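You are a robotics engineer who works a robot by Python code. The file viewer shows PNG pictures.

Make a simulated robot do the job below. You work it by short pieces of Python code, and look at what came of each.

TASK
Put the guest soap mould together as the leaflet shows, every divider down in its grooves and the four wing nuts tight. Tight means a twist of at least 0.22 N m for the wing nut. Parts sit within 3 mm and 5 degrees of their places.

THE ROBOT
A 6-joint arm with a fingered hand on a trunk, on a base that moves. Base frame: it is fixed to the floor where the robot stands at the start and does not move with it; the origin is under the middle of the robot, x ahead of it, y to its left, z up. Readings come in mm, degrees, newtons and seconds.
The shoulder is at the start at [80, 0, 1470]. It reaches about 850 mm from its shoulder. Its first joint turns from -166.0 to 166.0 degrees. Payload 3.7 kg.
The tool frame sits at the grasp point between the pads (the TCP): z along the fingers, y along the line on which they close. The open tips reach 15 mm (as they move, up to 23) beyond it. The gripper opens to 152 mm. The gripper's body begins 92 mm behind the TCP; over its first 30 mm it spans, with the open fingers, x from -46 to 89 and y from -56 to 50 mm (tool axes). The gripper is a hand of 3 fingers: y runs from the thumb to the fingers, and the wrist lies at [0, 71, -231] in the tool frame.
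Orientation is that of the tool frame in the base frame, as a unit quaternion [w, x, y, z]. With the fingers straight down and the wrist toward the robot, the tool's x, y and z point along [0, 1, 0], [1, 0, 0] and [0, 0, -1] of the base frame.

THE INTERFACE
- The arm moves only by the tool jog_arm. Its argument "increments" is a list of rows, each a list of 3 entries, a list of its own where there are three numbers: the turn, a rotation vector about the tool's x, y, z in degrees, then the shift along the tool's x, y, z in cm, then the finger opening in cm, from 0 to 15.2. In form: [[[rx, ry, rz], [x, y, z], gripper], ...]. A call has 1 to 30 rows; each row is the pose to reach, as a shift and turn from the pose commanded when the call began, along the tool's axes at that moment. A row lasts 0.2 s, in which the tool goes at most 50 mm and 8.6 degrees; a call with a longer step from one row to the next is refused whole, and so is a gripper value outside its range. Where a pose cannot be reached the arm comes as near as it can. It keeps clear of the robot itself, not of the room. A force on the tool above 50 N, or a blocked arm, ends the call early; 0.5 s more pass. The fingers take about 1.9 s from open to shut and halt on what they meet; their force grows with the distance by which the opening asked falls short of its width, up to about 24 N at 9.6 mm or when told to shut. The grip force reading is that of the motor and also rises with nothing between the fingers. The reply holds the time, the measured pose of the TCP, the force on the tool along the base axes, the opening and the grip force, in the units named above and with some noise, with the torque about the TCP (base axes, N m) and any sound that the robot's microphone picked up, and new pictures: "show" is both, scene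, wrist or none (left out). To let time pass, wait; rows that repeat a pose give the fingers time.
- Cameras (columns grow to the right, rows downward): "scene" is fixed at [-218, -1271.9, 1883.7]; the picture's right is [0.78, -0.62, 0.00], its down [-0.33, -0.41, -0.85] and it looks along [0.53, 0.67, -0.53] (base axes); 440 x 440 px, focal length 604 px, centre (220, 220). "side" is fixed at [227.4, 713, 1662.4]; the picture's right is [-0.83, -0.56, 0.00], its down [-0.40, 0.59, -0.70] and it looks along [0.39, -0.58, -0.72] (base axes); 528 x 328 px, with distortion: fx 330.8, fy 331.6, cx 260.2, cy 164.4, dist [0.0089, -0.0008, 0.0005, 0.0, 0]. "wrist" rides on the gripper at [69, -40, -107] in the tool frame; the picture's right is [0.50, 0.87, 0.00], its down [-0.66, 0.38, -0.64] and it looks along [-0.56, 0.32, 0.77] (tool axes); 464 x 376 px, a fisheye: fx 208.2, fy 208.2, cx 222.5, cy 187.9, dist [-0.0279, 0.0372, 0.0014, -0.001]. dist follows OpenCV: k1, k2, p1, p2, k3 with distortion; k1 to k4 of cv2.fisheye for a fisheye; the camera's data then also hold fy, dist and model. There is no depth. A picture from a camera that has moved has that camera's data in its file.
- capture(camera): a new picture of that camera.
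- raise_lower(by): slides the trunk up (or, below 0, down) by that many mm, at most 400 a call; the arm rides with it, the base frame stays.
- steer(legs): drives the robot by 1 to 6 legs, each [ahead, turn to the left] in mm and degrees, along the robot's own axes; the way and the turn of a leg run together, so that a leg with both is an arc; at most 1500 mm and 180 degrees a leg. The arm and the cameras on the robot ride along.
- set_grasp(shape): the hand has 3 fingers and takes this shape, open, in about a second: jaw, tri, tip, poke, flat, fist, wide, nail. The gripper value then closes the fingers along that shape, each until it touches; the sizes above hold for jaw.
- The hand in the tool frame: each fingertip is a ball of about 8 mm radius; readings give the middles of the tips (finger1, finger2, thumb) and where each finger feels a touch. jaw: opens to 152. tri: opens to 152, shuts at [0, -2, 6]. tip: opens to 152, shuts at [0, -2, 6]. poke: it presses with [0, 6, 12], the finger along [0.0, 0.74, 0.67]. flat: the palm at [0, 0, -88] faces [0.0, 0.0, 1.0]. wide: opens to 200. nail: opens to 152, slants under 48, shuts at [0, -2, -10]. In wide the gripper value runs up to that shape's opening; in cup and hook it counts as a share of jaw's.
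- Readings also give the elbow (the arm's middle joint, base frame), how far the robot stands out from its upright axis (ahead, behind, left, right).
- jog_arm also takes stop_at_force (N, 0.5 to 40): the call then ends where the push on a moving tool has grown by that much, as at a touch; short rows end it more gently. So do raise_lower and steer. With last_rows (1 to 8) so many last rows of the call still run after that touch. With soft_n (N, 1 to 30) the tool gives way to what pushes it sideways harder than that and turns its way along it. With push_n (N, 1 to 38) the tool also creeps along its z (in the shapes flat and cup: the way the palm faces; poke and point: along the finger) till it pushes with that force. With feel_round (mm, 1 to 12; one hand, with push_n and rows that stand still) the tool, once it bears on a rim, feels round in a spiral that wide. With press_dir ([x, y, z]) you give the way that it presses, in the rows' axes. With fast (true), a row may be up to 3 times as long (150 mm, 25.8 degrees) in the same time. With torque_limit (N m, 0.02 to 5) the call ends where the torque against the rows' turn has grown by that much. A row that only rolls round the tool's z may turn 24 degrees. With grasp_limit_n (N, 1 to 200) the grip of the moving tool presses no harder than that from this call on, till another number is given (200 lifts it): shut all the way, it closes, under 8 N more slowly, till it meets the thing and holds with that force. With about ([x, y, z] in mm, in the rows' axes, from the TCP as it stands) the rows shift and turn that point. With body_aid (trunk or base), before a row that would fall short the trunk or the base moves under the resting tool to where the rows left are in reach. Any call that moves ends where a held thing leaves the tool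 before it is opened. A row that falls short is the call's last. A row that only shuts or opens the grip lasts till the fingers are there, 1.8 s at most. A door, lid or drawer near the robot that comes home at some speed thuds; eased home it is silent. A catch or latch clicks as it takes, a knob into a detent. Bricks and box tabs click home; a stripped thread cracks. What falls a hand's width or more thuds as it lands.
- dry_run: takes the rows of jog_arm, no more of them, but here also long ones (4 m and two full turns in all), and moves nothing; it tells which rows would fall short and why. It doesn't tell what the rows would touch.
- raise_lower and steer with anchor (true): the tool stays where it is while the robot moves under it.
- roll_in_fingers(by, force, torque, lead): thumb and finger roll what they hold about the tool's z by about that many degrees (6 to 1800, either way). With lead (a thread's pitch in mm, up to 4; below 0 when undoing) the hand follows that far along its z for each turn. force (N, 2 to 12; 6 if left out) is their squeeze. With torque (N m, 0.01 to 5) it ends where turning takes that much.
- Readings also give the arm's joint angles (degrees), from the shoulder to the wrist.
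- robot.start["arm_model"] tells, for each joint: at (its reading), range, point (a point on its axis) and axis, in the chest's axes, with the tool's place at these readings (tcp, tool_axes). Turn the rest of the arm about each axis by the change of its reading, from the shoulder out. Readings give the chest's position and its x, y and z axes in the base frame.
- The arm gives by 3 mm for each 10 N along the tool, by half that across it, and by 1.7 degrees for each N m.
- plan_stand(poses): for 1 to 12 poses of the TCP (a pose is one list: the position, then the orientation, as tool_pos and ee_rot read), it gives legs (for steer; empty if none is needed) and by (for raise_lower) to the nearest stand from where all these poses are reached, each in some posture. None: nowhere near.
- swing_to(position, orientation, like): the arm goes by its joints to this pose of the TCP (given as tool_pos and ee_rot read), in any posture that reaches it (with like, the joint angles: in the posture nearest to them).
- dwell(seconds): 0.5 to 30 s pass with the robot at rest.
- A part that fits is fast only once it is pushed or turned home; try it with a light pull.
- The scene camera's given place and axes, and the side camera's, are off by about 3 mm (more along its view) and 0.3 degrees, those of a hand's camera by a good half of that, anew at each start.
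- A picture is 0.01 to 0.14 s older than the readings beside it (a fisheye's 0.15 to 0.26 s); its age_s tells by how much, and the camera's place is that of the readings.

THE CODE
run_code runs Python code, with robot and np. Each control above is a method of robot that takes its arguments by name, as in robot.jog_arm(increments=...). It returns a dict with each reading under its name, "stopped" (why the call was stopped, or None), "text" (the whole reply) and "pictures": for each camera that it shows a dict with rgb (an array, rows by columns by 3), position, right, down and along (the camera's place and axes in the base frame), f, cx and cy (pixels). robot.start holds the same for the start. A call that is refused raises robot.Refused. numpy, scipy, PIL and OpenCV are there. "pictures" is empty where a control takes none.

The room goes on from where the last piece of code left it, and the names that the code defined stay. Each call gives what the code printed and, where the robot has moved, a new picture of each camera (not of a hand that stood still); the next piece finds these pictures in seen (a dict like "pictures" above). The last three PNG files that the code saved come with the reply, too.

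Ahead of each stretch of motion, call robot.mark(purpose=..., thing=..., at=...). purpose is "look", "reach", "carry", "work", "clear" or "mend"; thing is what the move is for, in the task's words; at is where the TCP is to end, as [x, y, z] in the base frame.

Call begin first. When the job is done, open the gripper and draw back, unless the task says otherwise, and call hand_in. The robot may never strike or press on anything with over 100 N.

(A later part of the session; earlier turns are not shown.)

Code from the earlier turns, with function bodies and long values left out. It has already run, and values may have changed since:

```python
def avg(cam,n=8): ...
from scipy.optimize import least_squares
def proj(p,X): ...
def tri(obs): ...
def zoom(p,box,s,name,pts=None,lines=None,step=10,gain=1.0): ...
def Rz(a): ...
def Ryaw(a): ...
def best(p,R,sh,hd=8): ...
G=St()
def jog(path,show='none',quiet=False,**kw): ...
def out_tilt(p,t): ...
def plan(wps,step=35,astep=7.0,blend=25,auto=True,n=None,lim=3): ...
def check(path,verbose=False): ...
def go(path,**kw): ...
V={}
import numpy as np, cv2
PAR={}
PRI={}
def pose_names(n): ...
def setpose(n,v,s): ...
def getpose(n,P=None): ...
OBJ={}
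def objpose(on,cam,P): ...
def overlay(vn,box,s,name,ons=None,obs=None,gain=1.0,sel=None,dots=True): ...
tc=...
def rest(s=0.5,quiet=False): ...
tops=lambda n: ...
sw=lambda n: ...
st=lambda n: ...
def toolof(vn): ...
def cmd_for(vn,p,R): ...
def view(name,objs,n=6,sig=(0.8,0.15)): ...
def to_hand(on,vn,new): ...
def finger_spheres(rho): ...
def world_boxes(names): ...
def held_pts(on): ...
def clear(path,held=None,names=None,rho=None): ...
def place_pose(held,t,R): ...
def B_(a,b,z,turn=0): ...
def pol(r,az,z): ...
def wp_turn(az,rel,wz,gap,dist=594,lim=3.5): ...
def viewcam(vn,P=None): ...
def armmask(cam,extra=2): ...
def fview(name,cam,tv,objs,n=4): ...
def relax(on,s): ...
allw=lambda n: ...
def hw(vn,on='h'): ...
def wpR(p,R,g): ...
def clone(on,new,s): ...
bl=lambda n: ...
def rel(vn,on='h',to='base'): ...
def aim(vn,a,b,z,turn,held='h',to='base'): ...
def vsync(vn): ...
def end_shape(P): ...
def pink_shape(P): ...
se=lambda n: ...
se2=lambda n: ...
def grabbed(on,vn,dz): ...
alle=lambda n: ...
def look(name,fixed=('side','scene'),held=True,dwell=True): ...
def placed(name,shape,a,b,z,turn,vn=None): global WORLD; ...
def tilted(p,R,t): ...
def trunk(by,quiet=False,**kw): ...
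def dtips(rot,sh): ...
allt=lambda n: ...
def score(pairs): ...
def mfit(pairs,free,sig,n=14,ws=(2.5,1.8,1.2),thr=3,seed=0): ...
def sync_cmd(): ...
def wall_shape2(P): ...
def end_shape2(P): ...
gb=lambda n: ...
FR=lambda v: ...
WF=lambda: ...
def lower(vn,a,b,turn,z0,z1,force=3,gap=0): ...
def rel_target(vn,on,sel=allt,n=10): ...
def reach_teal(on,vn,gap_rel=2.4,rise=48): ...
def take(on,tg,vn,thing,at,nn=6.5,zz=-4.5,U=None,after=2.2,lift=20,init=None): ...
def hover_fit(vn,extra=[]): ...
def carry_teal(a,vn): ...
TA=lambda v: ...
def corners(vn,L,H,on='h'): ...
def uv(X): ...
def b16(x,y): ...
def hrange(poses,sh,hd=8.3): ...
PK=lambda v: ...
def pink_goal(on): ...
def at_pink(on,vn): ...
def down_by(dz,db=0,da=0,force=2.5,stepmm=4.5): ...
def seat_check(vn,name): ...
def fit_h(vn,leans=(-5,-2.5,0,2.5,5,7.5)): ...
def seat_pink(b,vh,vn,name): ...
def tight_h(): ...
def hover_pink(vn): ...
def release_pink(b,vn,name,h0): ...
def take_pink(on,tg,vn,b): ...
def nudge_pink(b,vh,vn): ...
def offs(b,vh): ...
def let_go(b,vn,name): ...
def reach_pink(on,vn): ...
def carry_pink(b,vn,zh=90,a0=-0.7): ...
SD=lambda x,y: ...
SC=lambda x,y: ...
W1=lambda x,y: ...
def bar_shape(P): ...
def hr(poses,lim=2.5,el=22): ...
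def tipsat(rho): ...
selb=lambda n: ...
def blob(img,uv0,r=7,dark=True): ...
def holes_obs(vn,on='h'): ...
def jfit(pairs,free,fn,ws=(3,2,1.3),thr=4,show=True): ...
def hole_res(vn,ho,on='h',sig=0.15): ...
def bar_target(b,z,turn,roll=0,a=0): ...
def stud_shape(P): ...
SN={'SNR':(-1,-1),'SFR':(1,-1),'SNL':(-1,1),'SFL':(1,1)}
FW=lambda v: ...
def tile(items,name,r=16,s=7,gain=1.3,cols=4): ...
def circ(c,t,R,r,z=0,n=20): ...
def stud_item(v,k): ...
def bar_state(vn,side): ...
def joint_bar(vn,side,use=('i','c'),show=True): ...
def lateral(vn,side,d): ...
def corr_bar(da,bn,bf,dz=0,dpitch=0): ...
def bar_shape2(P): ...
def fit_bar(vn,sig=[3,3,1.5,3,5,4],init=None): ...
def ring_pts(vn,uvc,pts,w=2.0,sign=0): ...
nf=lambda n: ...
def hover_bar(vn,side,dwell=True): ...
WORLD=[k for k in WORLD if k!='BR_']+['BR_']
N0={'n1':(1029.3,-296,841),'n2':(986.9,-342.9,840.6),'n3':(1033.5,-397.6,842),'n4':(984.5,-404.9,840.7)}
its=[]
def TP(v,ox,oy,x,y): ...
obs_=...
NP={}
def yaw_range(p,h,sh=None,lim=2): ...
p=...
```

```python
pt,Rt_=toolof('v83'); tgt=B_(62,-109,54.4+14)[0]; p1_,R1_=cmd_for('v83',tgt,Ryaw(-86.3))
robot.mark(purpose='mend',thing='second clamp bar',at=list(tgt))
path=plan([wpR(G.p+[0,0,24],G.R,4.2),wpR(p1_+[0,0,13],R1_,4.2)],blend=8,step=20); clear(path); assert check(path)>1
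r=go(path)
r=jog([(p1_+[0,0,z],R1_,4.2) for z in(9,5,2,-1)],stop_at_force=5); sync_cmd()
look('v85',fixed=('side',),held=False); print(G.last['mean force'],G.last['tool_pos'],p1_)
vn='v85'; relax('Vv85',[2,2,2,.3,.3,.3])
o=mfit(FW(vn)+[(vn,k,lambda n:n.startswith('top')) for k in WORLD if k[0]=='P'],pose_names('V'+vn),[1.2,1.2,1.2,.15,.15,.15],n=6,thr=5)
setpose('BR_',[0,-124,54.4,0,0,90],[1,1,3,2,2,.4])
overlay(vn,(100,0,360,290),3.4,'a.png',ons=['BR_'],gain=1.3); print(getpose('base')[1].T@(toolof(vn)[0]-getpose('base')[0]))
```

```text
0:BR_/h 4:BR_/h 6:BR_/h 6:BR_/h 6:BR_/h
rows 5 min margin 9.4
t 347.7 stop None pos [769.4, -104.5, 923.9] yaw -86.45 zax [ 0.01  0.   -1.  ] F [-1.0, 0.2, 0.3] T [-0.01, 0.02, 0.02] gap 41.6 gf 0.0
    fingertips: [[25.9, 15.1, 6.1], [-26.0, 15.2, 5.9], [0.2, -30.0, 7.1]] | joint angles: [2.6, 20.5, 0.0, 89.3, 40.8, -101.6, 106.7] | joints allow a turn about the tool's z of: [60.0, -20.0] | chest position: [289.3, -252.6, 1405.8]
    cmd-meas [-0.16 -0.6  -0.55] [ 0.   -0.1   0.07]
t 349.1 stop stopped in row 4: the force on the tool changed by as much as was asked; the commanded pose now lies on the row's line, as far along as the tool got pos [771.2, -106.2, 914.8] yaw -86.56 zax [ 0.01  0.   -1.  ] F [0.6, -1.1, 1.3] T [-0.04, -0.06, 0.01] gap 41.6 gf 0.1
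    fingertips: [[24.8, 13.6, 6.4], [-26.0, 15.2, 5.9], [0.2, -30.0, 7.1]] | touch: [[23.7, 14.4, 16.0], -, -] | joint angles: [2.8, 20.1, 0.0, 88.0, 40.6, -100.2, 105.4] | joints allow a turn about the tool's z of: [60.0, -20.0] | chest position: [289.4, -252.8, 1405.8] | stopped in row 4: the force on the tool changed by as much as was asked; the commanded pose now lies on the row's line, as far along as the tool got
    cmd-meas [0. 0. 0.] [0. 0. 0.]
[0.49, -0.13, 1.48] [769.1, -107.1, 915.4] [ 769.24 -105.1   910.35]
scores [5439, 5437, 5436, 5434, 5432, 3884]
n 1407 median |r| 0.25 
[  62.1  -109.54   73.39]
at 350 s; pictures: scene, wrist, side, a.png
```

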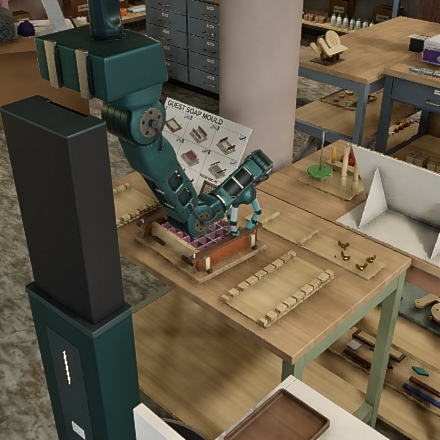

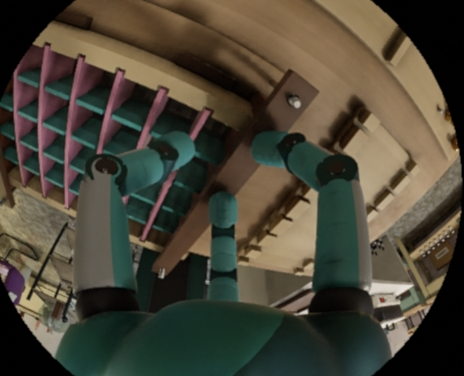

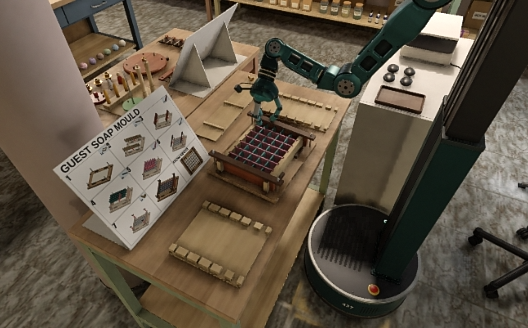

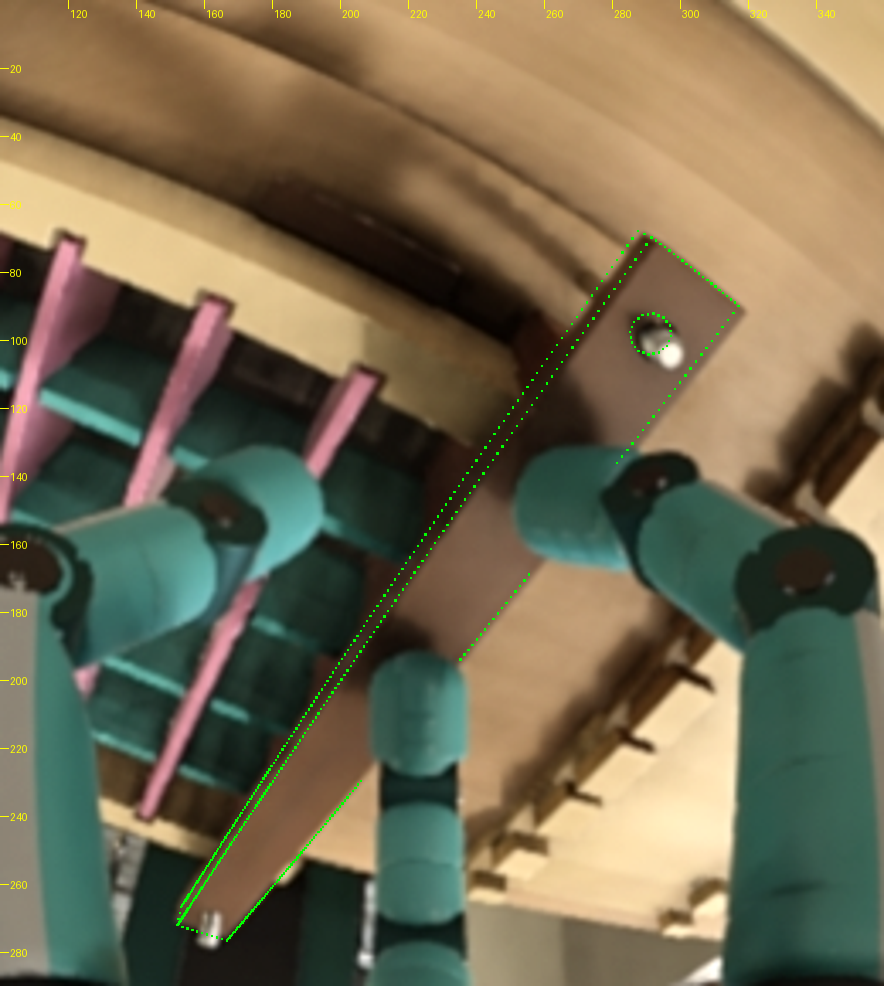

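```python
sv={k:PAR[k] for k in pose_names('eR')}; svp={k:PRI[k] for k in pose_names('eR')}
relax('eR',[1,1,4,2,2,.5])
vs=['v26','v32','v56','v60','v64']
o=mfit([(v,'eR',alle) for v in vs],pose_names('eR'),[.3,.3,1.5,.5,.3,.1],n=6); print(corners('v64',109,45,'eR'))
overlay('v64',(180,20,400,270),4,'a.png',ons=['eR','wF'],gain=1.5,obs=o)
PAR.update(sv); PRI.update(svp)
setpose('BR_',[0,-124,54.4,0,0,90],[1,1,3,2,2,.4]); V['v85']['objs']=WORLD; 
o=mfit([('v85','BR_',lambda n:n.startswith(('top','bot'))),('v85i','BR_',lambda n:not n.startswith('hole'))],pose_names('BR_'),[.5,.5,2,.6,.5,.2],n=14); print(corners('v85',124,8.7,'BR_'))
overlay('v85',(240,50,340,150),10,'b.png',ons=['BR_'],gain=1.5,obs=o)
zoom(avg('scene',20),(185,205,275,275),11,'c.png',gain=1.2)
```

```text
scores [2393, 2393, 2393, 2393, 2392, 2387]
n 670 median |r| 0.17 eR.x=0.38(0.05)  eR.y=-124.32(0.07)  eR.z=45.53(0.09)  eR.rx=-0.16(0.07)  eR.ry=-2.07(0.28)  eR.rz=90.06(0.05)
[[ 109.4 -124.2   45.8]
 [-108.6 -124.4   45.2]
 [ 109.5 -122.6    0.9]
 [-108.5 -122.8    0.3]]
scores [975, 975, 974, 974, 974, 974, 974, 973, 973, 973, 973, 973, 973, 972]
n 340 median |r| 0.21 BR_.x=-0.14(0.11)  BR_.y=-121.86(0.18)  BR_.z=59.43(0.42)  BR_.rx=-0.15(0.19)  BR_.ry=-0.94(0.80)  BR_.rz=89.36(0.10)
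[[ 123.9 -123.3   59.8]
 [-124.1 -120.5   59.1]
 [ 123.9 -123.1   51.1]
 [-124.1 -120.3   50.4]]
at 350 s; pictures: a.png, b.png, c.png
```

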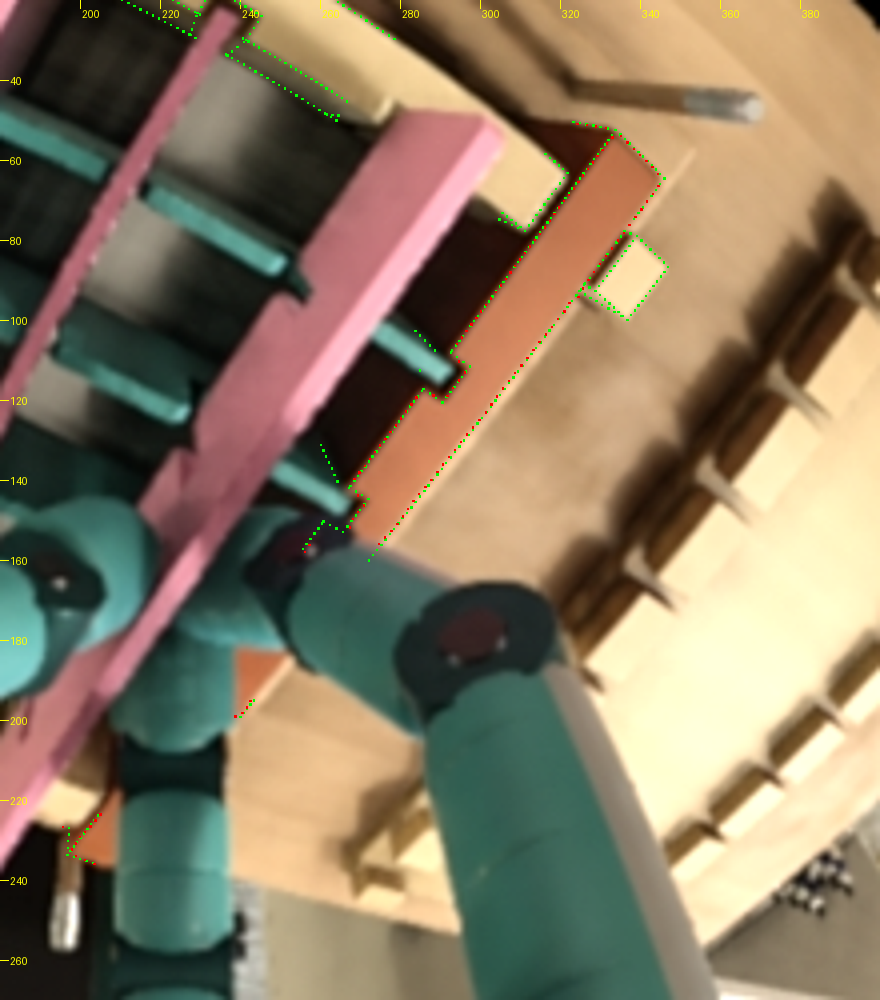

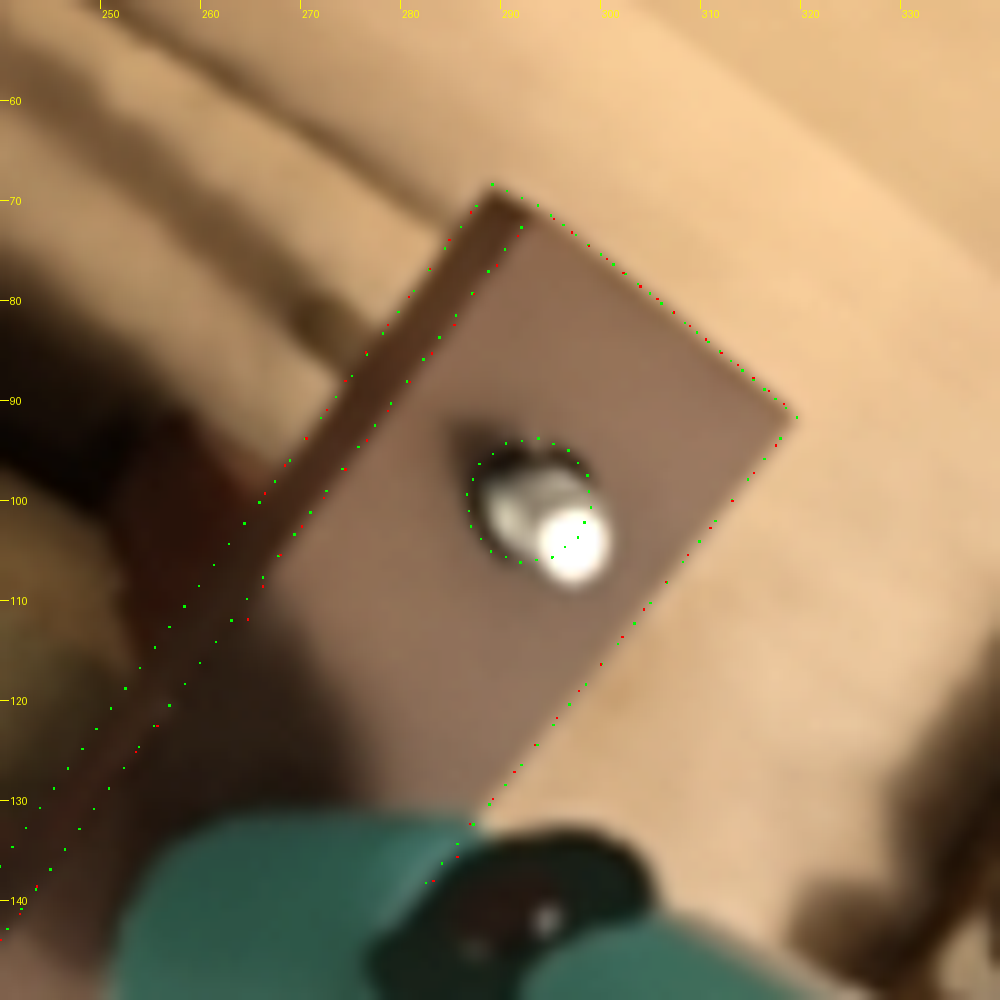

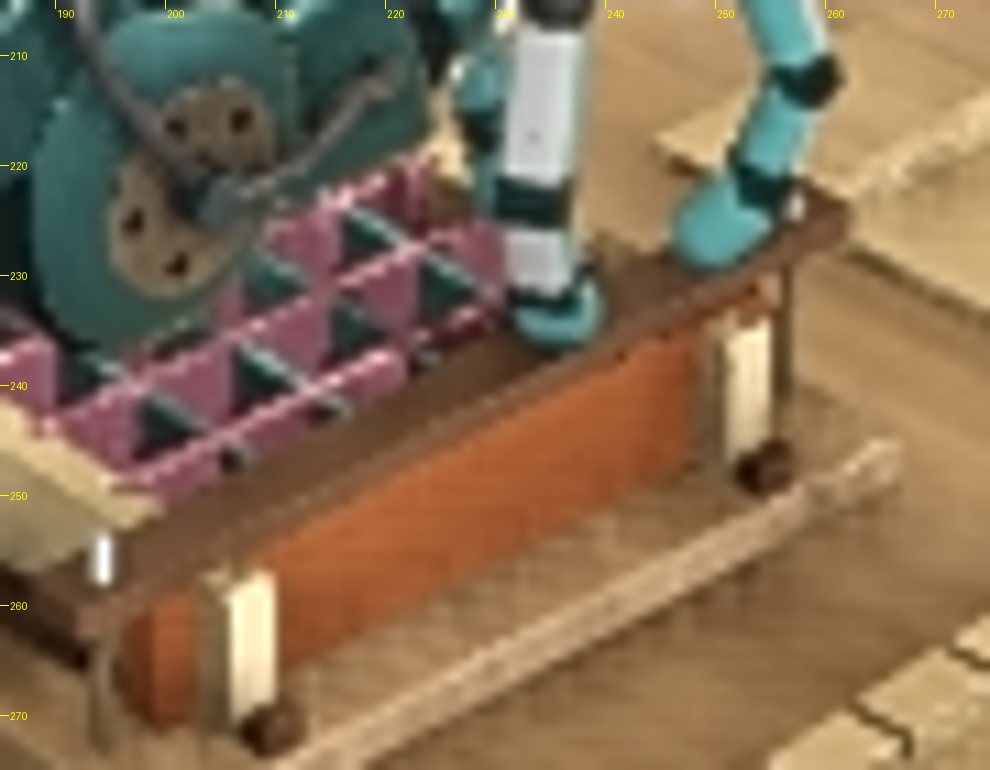

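```python
tb,Rb=getpose('base'); d=Rb@np.array([-0.5,-0.87,0]); z0=G.last['tool_pos'][2]
path=[(G.p+d*s,G.R,4.2) for s in(0,0,0.6,1.2,1.8,2.4,2.4,2.4)]
r=jog(path,push_n=3); sync_cmd(); print('sank',z0-r['tool_pos'][2])
look('v86',fixed=('side',),held=False); print(G.last['mean force'],G.last['tool_pos'])
zoom(V['v86'],(240,50,340,150),8,'b.png',gain=1.5); zoom(avg('scene',20),(185,205,275,275),11,'c.png',gain=1.2)
```

```text
t 351.5 stop None pos [767.3, -107.9, 909.8] yaw -86.56 zax [ 0.01  0.   -1.  ] F [1.0, 0.1, 1.0] T [-0.04, 0.03, 0.05] gap 41.2 gf 0.0
    mean force: [-0.28, 0.06, 0.06] | fingertips: [[24.9, 14.8, 5.9], [-26.0, 15.2, 5.9], [0.2, -30.0, 7.1]] | touch: [-, [-25.6, 14.0, 16.4], -] | joint angles: [3.1, 19.7, 0.0, 87.7, 40.6, -99.9, 104.7] | joints allow a turn about the tool's z of: [60.0, -30.0] | chest position: [289.2, -252.6, 1405.9]
    cmd-meas [0. 0. 0.] [0. 0. 0.]
sank 5.600000000000023
[-0.14, -0.21, 2.01] [767.1, -108.0, 909.6]
at 352 s; pictures: scene, wrist, side, b.png, c.png
```

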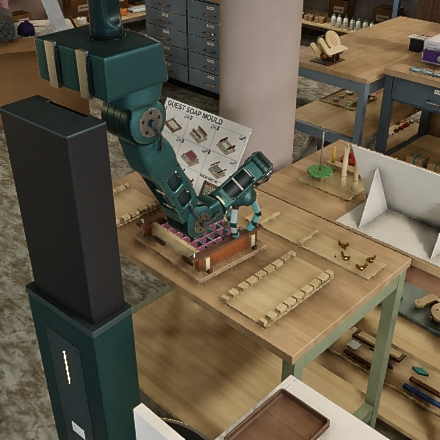

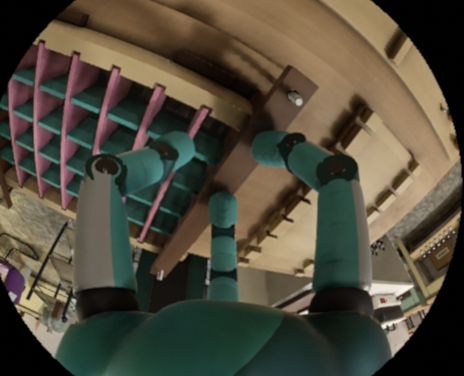

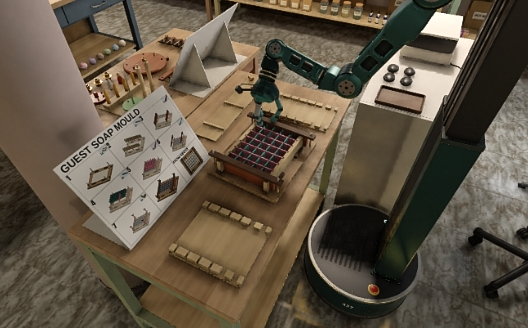

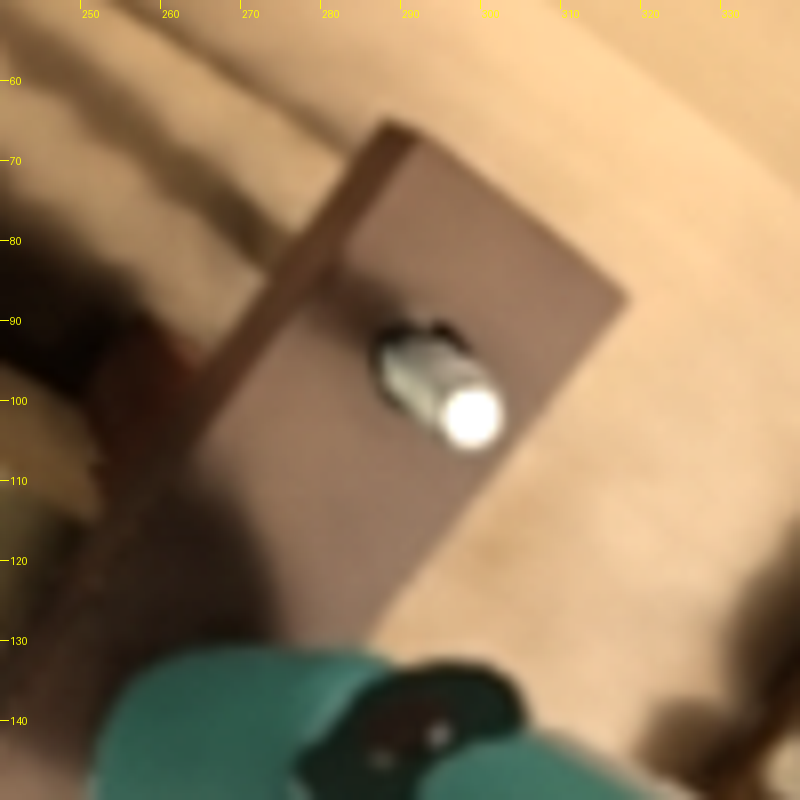

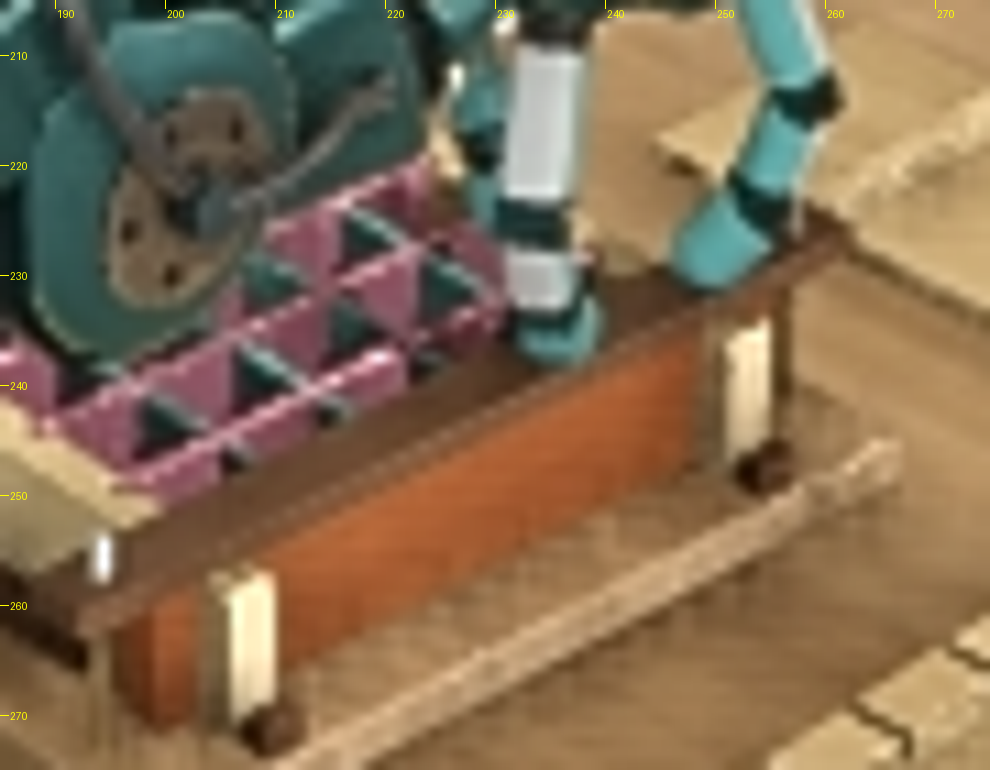

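```python
vn='v86'; relax('Vv86',[2,2,2,.3,.3,.3])
o=mfit(FW(vn)+[(vn,k,lambda n:n.startswith('top')) for k in WORLD if k[0]=='P'],pose_names('V'+vn),[1.2,1.2,1.2,.15,.15,.15],n=6,thr=5)
fview('v86c','scene','v86',WORLD,n=16); fview('v86i','side','v86',WORLD,n=16)
nh=lambda n:not n.startswith('hole')
setpose('BR_',[0,-124,54.4,0,0,90],[.6,.6,3,2,2,.25]); setpose('BL_',[0,124,54.4,0,0,90],[.6,.6,3,2,2,.25])
o=mfit([('v86','BR_',nh),('v86i','BR_',nh),('v86c','BR_',nh)],pose_names('BR_'),[.3,.3,2,.6,.5,.1],n=10); print(corners('v86',124,8.7,'BR_')[:2])
o2=mfit([('v86i','BL_',nh),('v86c','BL_',nh)],pose_names('BL_'),[.3,.3,2,.6,.5,.1],n=10); print(corners('v86',124,8.7,'BL_')[:2])
its=[]
for v in('v86','v86i','v86c'):
    c=viewcam(v)
    for k in SN:
        ts,Rs=objpose(k,c,PAR); u=proj(c,ts+[0,0,-6])[0]
        if v!='v86' or k in('SNR','SFR'): its.append((v,u,v+k,[circ(c,ts,Rs,2.4,0),circ(c,ts,Rs,4,-13.1)]))
tile(its,'a.png',r=12,s=10,cols=5)
```

```text
scores [5583, 5583, 5582, 5582, 5581, 5453]
n 1405 median |r| 0.23 
scores [1268, 1264, 1264, 1264, 1264, 1264, 1264, 1264, 1264, 1264]
n 444 median |r| 0.26 BR_.x=-0.14(0.09)  BR_.y=-122.94(0.10)  BR_.z=55.05(0.21)  BR_.rx=-0.14(0.12)  BR_.ry=-0.92(0.77)  BR_.rz=89.81(0.06)
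[[ 123.9 -123.4   55.4]
 [-124.1 -122.5   54.7]]
scores [312, 312, 312, 312, 312, 312, 312, 312, 312, 311]
n 127 median |r| 0.17 BL_.x=-0.26(0.41)  BL_.y=123.44(0.37)  BL_.z=55.18(0.48)  BL_.rx=-0.18(0.25)  BL_.ry=-0.25(1.43)  BL_.rz=89.92(0.19)
[[ 123.7  123.3   55.6]
 [-124.3  123.6   54.8]]
at 352 s; pictures: a.png
```

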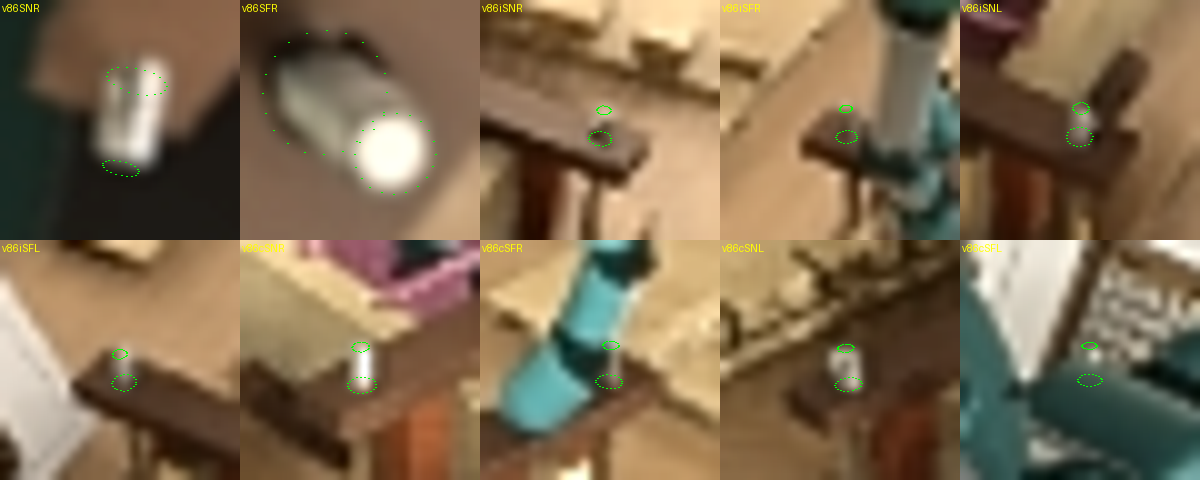

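```python
for k,b in(('BR_',-123.4),('BL_',123.6)): setpose(k,[0,b,55,0,0,90],[.6,.6,.4,.2,.5,.2]); OBJ[k]=dict(shape=bar_shape,frame='base')
U1=np.array([np.cos(np.radians(30)),0.5,0])
y4=-180.9; R4=Ryaw(y4); n4=np.array([983.8,-404.6,844.]); tp=n4-2.0*R4@U1
robot.mark(purpose='reach',thing='first wing nut',at=list(tp))
path=plan([(G.p+[0,0,30],-87,4.0),(np.array([860,-225,975.]),-125,3.5),(np.r_[tp[:2]+[2,0.5],875+136],y4,3.0)],blend=25)
clear(path); assert check(path)>1.5
r=go(path); assert not r['stopped']
r=trunk(-136); rest(0.8); print(sync_cmd(),G.p,G.sh)
look('v87',fixed=('side','scene'),held=False,dwell=False)
c=viewcam('v87'); zoom(V['v87'],(150,60,310,220),6,'a.png',gain=1.2,pts=[proj(c,NP[k])[0] for k in('n4','n4a','n4b')])
```

```text
5:BR_/h 22:BR_/h 35:stud/h 34:stud/h 43:stud/h 63:stud/h 88:stud/h 115:stud/h 140:stud/h 148:table/h 152:table/h 157:table/h 161:table/h 165:table/h 169:table/h 172:table/h
rows 16 min margin 11.1
t 355.7 stop None pos [985.6, -403.0, 1011.5] yaw 179.19 zax [-0.  0. -1.] F [0.0, -1.0, 0.5] T [0.04, 0.01, -0.02] gap 30.5 gf 0.1
    fingertips: [[20.6, 12.0, 5.6], [-20.1, 12.2, 5.6], [0.5, -23.1, 6.1]] | joint angles: [28.0, 58.1, 0.0, 36.6, 12.0, -56.5, 161.0] | joints allow a turn about the tool's z of: [0.0, -20.0] | chest position: [289.3, -252.7, 1405.8]
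    cmd-meas [ 1.23  0.62 -0.5 ] [-0.   -0.16 -0.09]
t 357.8 stop None pos [986.7, -402.1, 876.8] yaw 179.35 zax [-0.   -0.01 -1.  ] F [0.1, -0.3, -0.5] T [-0.01, -0.02, -0.01] gap 30.5 gf 0.0
    fingertips: [[20.6, 12.0, 5.6], [-20.1, 12.2, 5.6], [0.5, -23.1, 6.1]] | joint angles: [27.9, 58.3, 0.0, 36.1, 12.0, -56.2, 160.9] | chest position: [288.9, -254.1, 1270.9]
t 358.6 stop None pos [986.3, -401.4, 876.0] yaw 179.35 zax [-0.   -0.01 -1.  ] F [0.2, 0.8, -0.3] T [0.03, -0.01, 0.01] gap 30.5 gf 0.0
    mean force: [-0.04, -0.06, 0.09] | fingertips: [[20.6, 12.0, 5.6], [-20.1, 12.2, 5.6], [0.5, -23.1, 6.1]] | joint angles: [27.9, 58.3, 0.0, 36.1, 12.0, -56.2, 160.9] | chest position: [289.3, -254.2, 1270.8]
(array([-0.5 ,  0.18,  0.39]), array([-0.02, -0.01,  0.  ])) [ 986.33 -402.2   875.39] [ 367.67 -238.11 1270.8 ]
at 359 s; pictures: scene, wrist, side, a.png
```

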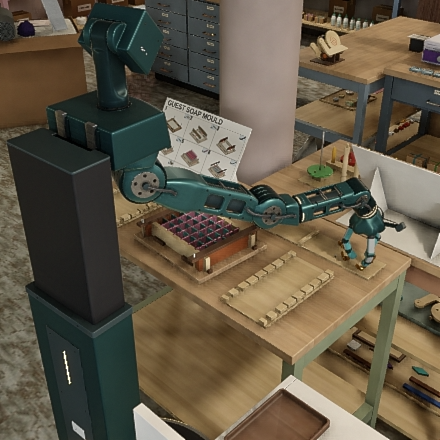

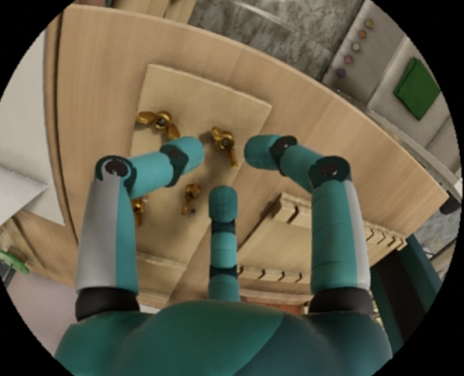

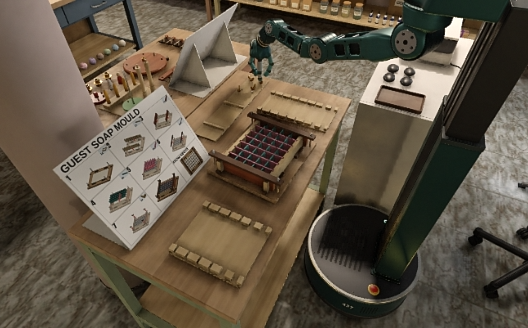

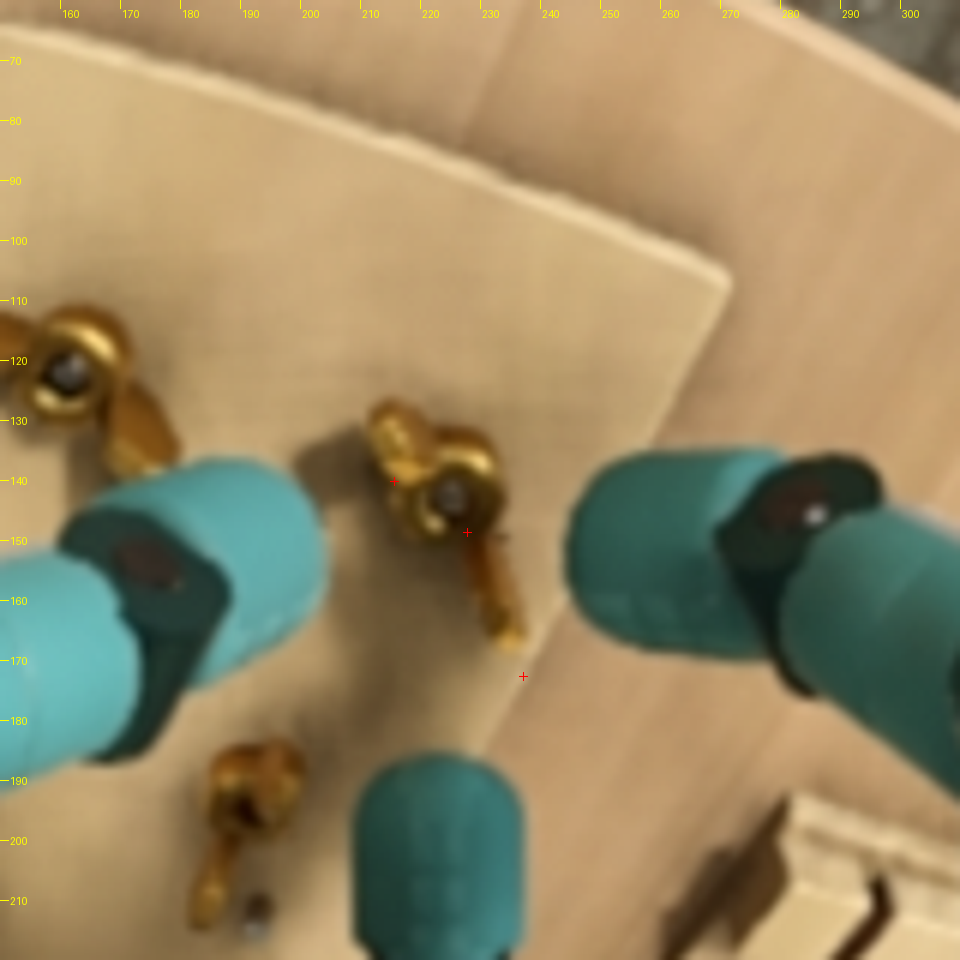

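```python
PO={ # point observations: name -> {view: pixel}
}
def addobs(name,v,u): PO.setdefault(name,{})[v]=np.array(u,float)
def tp_(name,v,ox,oy,x,y): addobs(name,v,[ox+(x%280)/5,oy+(y%280)/5])
for a in [('n1','v63',11,25,147,133),('n1','v67',394,95,425,136),('n1','v71',330,57,702,145),('n1a','v63',11,25,113,250),('n1a','v67',394,95,412,183),('n1a','v71',330,57,680,168),('n1a','sc66',315,216,118,406),
 ('n1b','v67',394,95,514,145),('n1b','v71',330,57,763,141),('n1b','sc66',315,216,168,417),('peg1','v63',11,25,210,63),('peg1','v67',394,95,435,175),('peg1','v71',330,57,723,174),
 ('n2','v63',78,-16,437,425),('n2','v67',396,137,707,421),('n2','v71',342,90,982,433),('n2a','v63',78,-16,338,535),('n2a','v67',396,137,697,446),('n2a','sc66',318,229,402,675),
 ('n2b','v67',396,137,755,462),('n2b','v71',342,90,1028,461),('peg2','v67',396,137,607,448),('peg2','v71',342,90,903,446),('n3','v71',375,74,982,705),('n3a','v71',375,74,1025,672),('n3b','v71',375,74,977,752),
 ('n4','v67',417,146,421,983),('n4','v71',365,101,703,987),('n4a','v67',417,146,484,968),('n4a','v71',365,101,749,970),('n4b','v67',417,146,400,1042),('n4b','v71',365,101,687,1030)]: tp_(*a)
for n_,xy in dict(n3=(851,416),n3a=(880,390),n3b=(826,410),n4=(791,468),n4a=(826,445),n4b=(756,450),c1=(950,452),c2=(833,544)).items(): addobs(n_,'sc66',SC(*xy)[1])
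for n_,xy in dict(n3=(622,150),n3a=(592,118),n3b=(645,140)).items(): addobs(n_,'sd66',SD(*xy)[1])
addobs('c1','v71',(416.3,92.5)); addobs('c2','v71',(399.5,141.5)); addobs('peg2','v63',(435/4,231/4))
for n_,u in dict(n4=(225.2,142.5),n3=(161.3,122.3),n4a=(217,138),n4b=(234.8,166.5),n2=(191,195),n2a=(184,212),peg2=(192.8,214),c2=(272,107.5),n3b=(173.5,138)).items(): addobs(n_,'v87',u)
NP.update(c1=np.array([1061.5,-432.7,830]),c2=np.array([965,-446.3,830.]))
def bundle(views,show=True):
    names=list(PO); fr=sum([pose_names('V'+v) for v in views],[])
    def f(x):
        P=dict(PAR); P.update(zip(fr,x[:len(fr)])); X=x[len(fr):].reshape(-1,3); cams={}; out=[[(P[k]-PRI[k][0])/PRI[k][1] for k in fr]]
        for n_,p in zip(names,X):
            for v,u in PO[n_].items():
                if v not in cams: cams[v]=viewcam(v,P)
                out.append((proj(cams[v],p)[0]-u)/(0.4 if len(n_)==2 and v[0]=='v' else 0.7))
        for grp,s in((('n1','n2','n3','n4'),.3),(('n1a','n1b','n2a','n2b','n3a','n3b','n4a','n4b'),.7),(('c1','c2'),.2)):
            z=X[[names.index(k) for k in grp],2]; out.append((z-z.mean())/s)
        return np.concatenate(out)
    s=least_squares(f,np.r_[[PAR[k] for k in fr],np.concatenate([NP[k] for k in names])],loss='soft_l1')
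    PAR.update(zip(fr,map(float,s.x[:len(fr)]))); NP.update(zip(names,s.x[len(fr):].reshape(-1,3)))
    if show: print('rms',np.sqrt(np.mean(s.fun**2)).round(2),{v:[round(PAR[k],2) for k in pose_names('V'+v)] for v in views}); print({k:v.round(1).tolist() for k,v in NP.items()})
for v in('v63','v67','v71'): relax('V'+v,[.7,.7,.7,.2,.2,.2])
setpose('Vv87',[-2.6,0,1,0,0,-.3],[1.5,2,1,.2,.2,.3])
bundle(['v63','v67','v71','v87'])
pt,Rt_=toolof('v87'); c=viewcam('v87')
def in_tool(vn,X): pt,Rt_=toolof(vn); return Rt_.T@(X-pt)
for k in('n4','n4a','n4b'): print(k,in_tool('v87',NP[k]).round(2),(proj(c,NP[k])[0]-PO[k]['v87']).round(2))
```

```text
rms 0.6 {'v63': [-0.31, 0.8, 0.59, -0.01, -0.04, 0.07], 'v67': [-3.01, 0.47, 1.58, -0.03, -0.15, -0.46], 'v71': [-2.47, -0.98, 0.99, 0.01, -0.07, -0.23], 'v87': [-3.42, 2.37, 1.87, 0.04, 0.02, -0.25]}
{'n1': [1029.7, -296.9, 840.4], 'n1a': [1021.5, -283.9, 851.6], 'n1b': [1037.4, -309.2, 851.5], 'peg1': [1023.4, -310.1, 837.7], 'n2': [985.6, -343.2, 840.6], 'n2a': [985.3, -328.0, 851.3], 'n2b': [984.7, -356.8, 851.3], 'peg2': [972.5, -316.3, 837.8], 'n3': [1034.8, -398.5, 840.6], 'n3a': [1050.9, -399.5, 851.5], 'n3b': [1021.1, -395.9, 851.1], 'n4': [984.0, -405.3, 840.6], 'n4a': [995.2, -411.0, 851.8], 'n4b': [970.2, -395.4, 851.1], 'c1': [1062.1, -430.8, 831.2], 'c2': [965.9, -445.9, 831.2]}
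n4 [ 4.87 -0.04 36.54] [0.18 0.13]
n4a [ 10.39 -11.3   25.31] [-1.47 -1.06]
n4b [-4.8  13.96 26.08] [0.13 0.27]
at 359 s; pictures: none, as the robot has not moved
```

```python
q=in_tool('v87',NP['n4']); d=np.r_[q[:2]-2.0*U1[:2],0]; p1_=G.p+G.R@d
path=[(p1_+[0,0,-z],G.R,3.0) for z in(6,17,26)]; path2=[(p1_+[0,0,-z],G.R,3.0) for z in(29,32,34)]
assert check(path+path2,True)>1.5
r=jog(path,quiet=True); r=jog(path2,stop_at_force=3); sync_cmd()
look('v88',fixed=(),held=False); print(G.last['mean force'],G.last['fingertips'],G.last.get('touch'))
zoom(V['v88'],(170,105,280,215),9,'a.png',gain=1.3,pts=[proj(tc,np.r_[2*U1[:2],4.0])[0]])
```

```text
[ 987. -405.  869.] 179 tilt 0 3.0 [ 28.  59.  33.  13. -54. 160.]
[ 987. -405.  858.] 179 tilt 0 3.0 [ 28.  60.  29.  13. -51. 159.]
[ 987. -405.  849.] 179 tilt 0 3.0 [ 28.  61.  24.  14. -47. 158.]
[ 987. -405.  846.] 179 tilt 0 3.0 [ 28.  62.  22.  14. -46. 158.]
[ 987. -405.  843.] 179 tilt 0 3.0 [ 28.  63.  19.  15. -44. 157.]
[ 987. -405.  841.] 179 tilt 0 3.0 [ 28.  65.  15.  16. -41. 156.]
rows 6 min margin 11.8
t 361.0 stop stopped in row 3: the force on the tool changed by as much as was asked; the commanded pose now lies on the row's line, as far along as the tool got pos [987.0, -404.9, 843.5] yaw 179.35 zax [-0.   -0.01 -1.  ] F [0.1, -0.2, 0.1] T [0.0, 0.0, 0.04] gap 31.3 gf 0.1
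    fingertips: [[19.9, 12.5, 6.3], [-20.1, 12.2, 5.6], [0.5, -23.1, 6.1]] | joint angles: [28.2, 63.8, 0.0, 16.9, 15.0, -42.9, 156.3] | joints allow a turn about the tool's z of: [10.0, 0.0] | chest position: [288.6, -253.6, 1269.6] | stopped in row 3: the force on the tool changed by as much as was asked; the commanded pose now lies on the row's line, as far along as the tool got
    cmd-meas [0. 0. 0.] [0. 0. 0.]
[-0.26, -0.05, 0.8] [[19.9, 12.5, 6.3], [-20.1, 12.2, 5.6], [0.5, -23.1, 6.1]] [None, [-19.7, 8.8, 16.3], None]
at 361 s; pictures: scene, wrist, side, a.png
```

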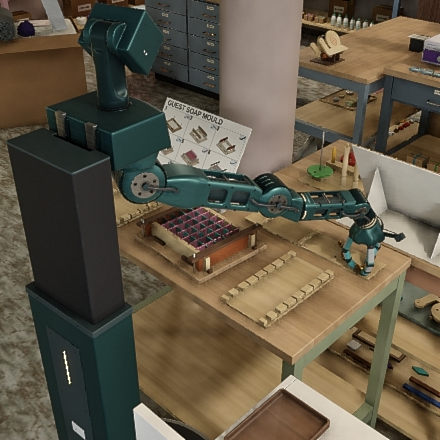

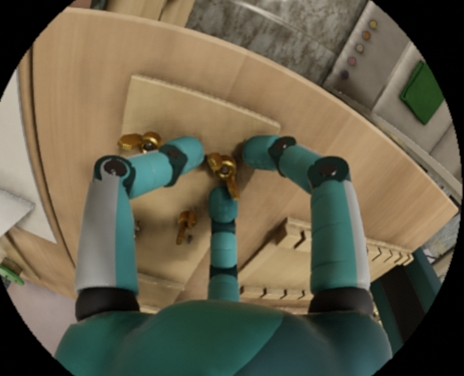

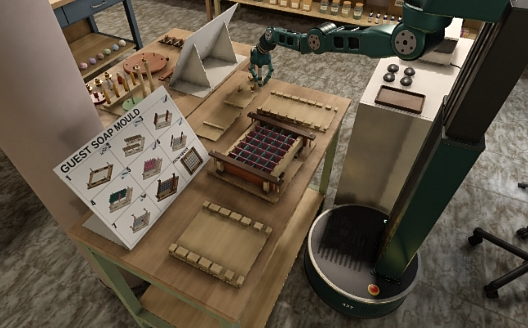

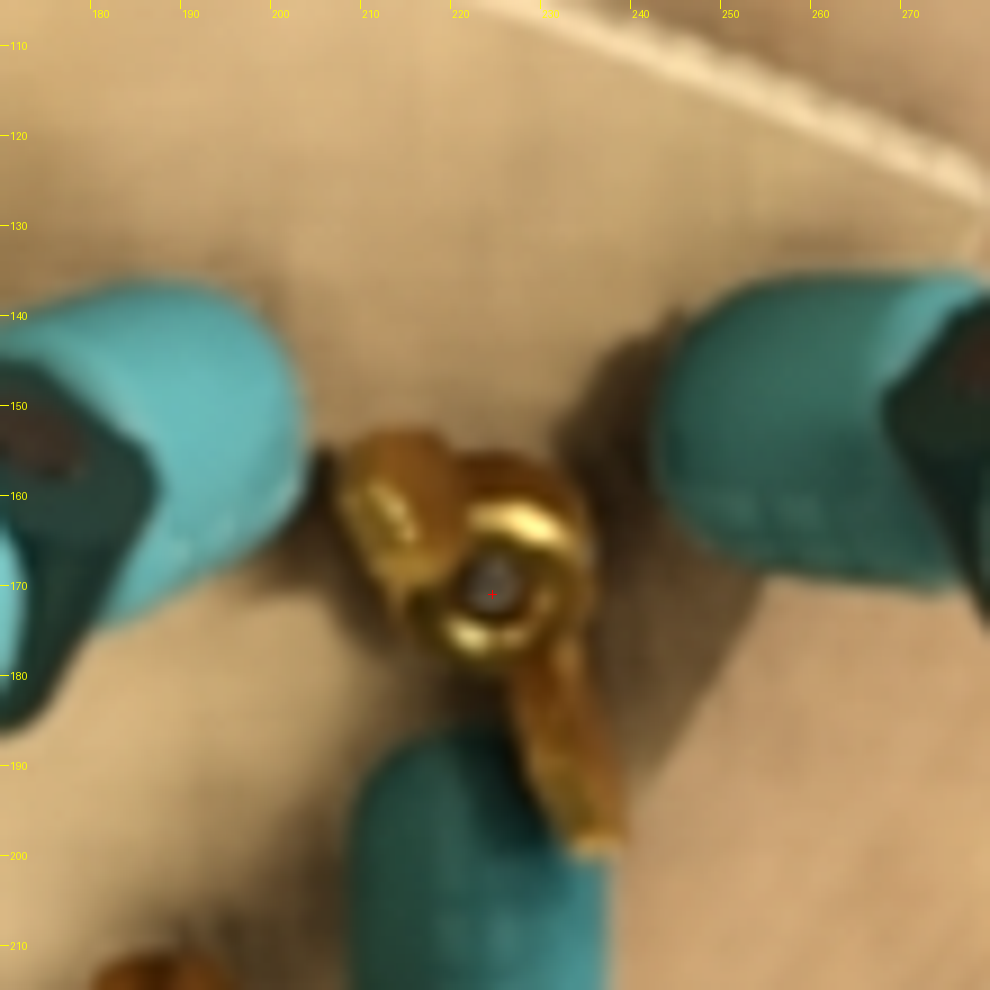

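```python
r=jog([(G.p,G.R,0.9),(G.p,G.R,0.9)]); r=rest(0.6)
look('v89',fixed=(),held=False,dwell=False)
zoom(V['v89'],(170,105,280,215),9,'a.png',gain=1.3,pts=[proj(tc,np.r_[2*U1[:2],4.0])[0]])
```

```text
t 362.4 stop None pos [987.2, -404.7, 843.1] yaw 179.35 zax [-0.   -0.01 -1.  ] F [1.6, 1.2, 0.4] T [0.02, 0.0, -0.01] gap 18.6 gf 18.6
    mean force: [0.04, 0.34, 0.44] | fingertips: [[12.1, 6.9, 4.0], [-11.4, 6.4, 3.4], [-0.6, -11.8, 2.9]] | touch: [[7.3, 5.9, 4.1], [-7.4, 6.1, 3.9], [0.7, -5.4, 3.5]] | joint angles: [28.2, 63.8, 0.0, 16.9, 14.9, -42.9, 156.4] | joints allow a turn about the tool's z of: [10.0, 0.0] | chest position: [288.9, -253.6, 1269.6]
    cmd-meas [ 0.21 -0.49  0.52] [ 0.31 -0.17 -0.24]
t 363.0 stop None pos [987.3, -404.6, 843.4] yaw 179.35 zax [-0.   -0.01 -1.  ] F [0.9, -0.1, 0.4] T [-0.03, 0.01, 0.0] gap 16.9 gf 19.1
    mean force: [0.29, 0.51, -0.17] | fingertips: [[11.4, 7.0, 4.4], [-11.4, 6.4, 3.4], [-0.6, -11.8, 2.9]] | touch: [[6.9, 5.4, 3.8], [-6.4, 5.3, 3.4], [0.7, -6.4, 3.6]] | joint angles: [28.2, 63.8, 0.0, 16.9, 14.9, -42.9, 156.4] | chest position: [288.8, -253.5, 1269.6]
at 363 s; pictures: scene, wrist, side, a.png
```

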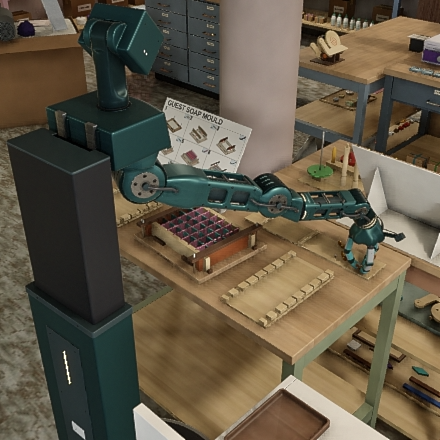

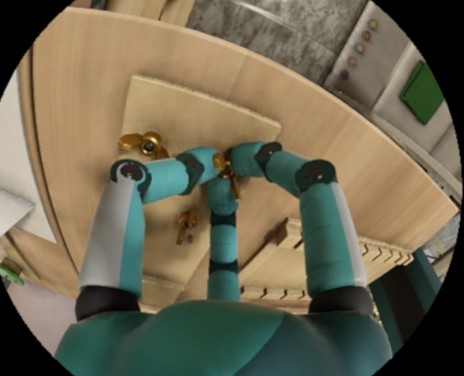

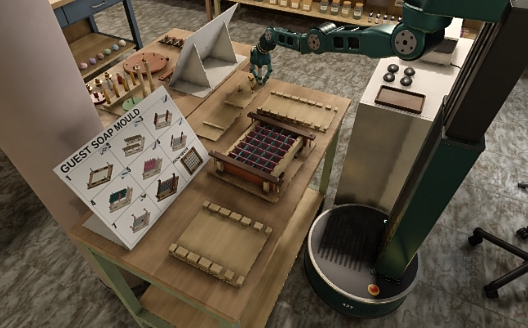

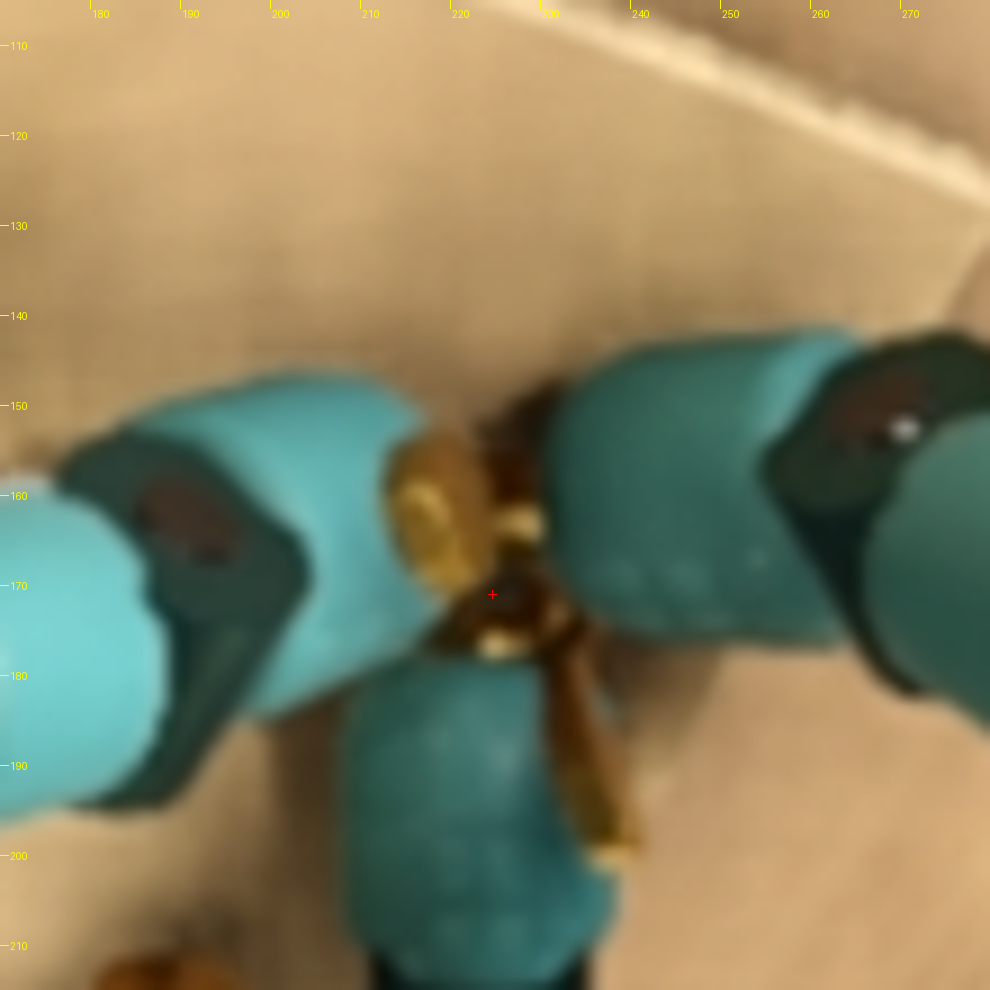

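```python
robot.mark(purpose='carry',thing='first wing nut',at=list(B_(124,-124,80)[0]))
r=trunk(5); rest(0.5); look('v90',fixed=(),held=False,dwell=False); r=rest(1.0); look('v91',fixed=(),held=False,dwell=False)
tile([(v,(225,175),v,[]) for v in('v88','v89','v90','v91')],'a.png',r=32,s=8,cols=2,gain=1.6)
```

```text
t 364.0 stop None pos [987.1, -406.3, 847.9] yaw 179.35 zax [-0.   -0.01 -1.  ] F [-0.4, 0.9, -0.5] T [-0.02, 0.01, 0.01] gap 16.6 gf 19.0
    fingertips: [[11.4, 7.0, 4.4], [-11.4, 6.4, 3.4], [-0.6, -11.8, 2.9]] | touch: [[7.4, 6.6, 4.2], [-6.7, 4.8, 3.8], [0.9, -6.3, 3.9]] | joint angles: [28.2, 63.4, 0.0, 17.9, 14.8, -43.5, 156.6] | chest position: [289.3, -254.0, 1274.8]
t 364.5 stop None pos [987.1, -406.2, 847.9] yaw 179.35 zax [-0.   -0.01 -1.  ] F [-0.1, -0.4, 0.1] T [0.02, 0.0, 0.01] gap 16.7 gf 19.1
    mean force: [0.18, 0.49, -0.35] | fingertips: [[11.4, 7.0, 4.4], [-11.4, 6.4, 3.4], [-0.6, -11.8, 2.9]] | touch: [[6.0, 6.4, 3.9], [-6.9, 5.3, 3.8], [0.2, -5.9, 3.8]] | joint angles: [28.2, 63.4, 0.0, 18.0, 14.8, -43.6, 156.6] | chest position: [289.3, -254.0, 1274.8]
t 365.5 stop None pos [987.0, -406.2, 847.8] yaw 179.35 zax [-0.   -0.01 -1.  ] F [0.5, 0.2, 0.4] T [-0.03, -0.01, -0.02] gap 16.4 gf 17.8
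    mean force: [0.11, -0.09, -0.23] | fingertips: [[11.4, 7.0, 4.4], [-12.0, 5.8, 4.2], [-0.8, -11.3, 4.0]] | touch: [[7.7, 6.1, 3.6], [-7.2, 4.7, 4.0], [0.3, -5.6, 4.3]] | joint angles: [28.2, 63.4, 0.0, 18.0, 14.8, -43.5, 156.6] | chest position: [289.3, -254.0, 1274.8]
at 366 s; pictures: scene, wrist, side, a.png
```

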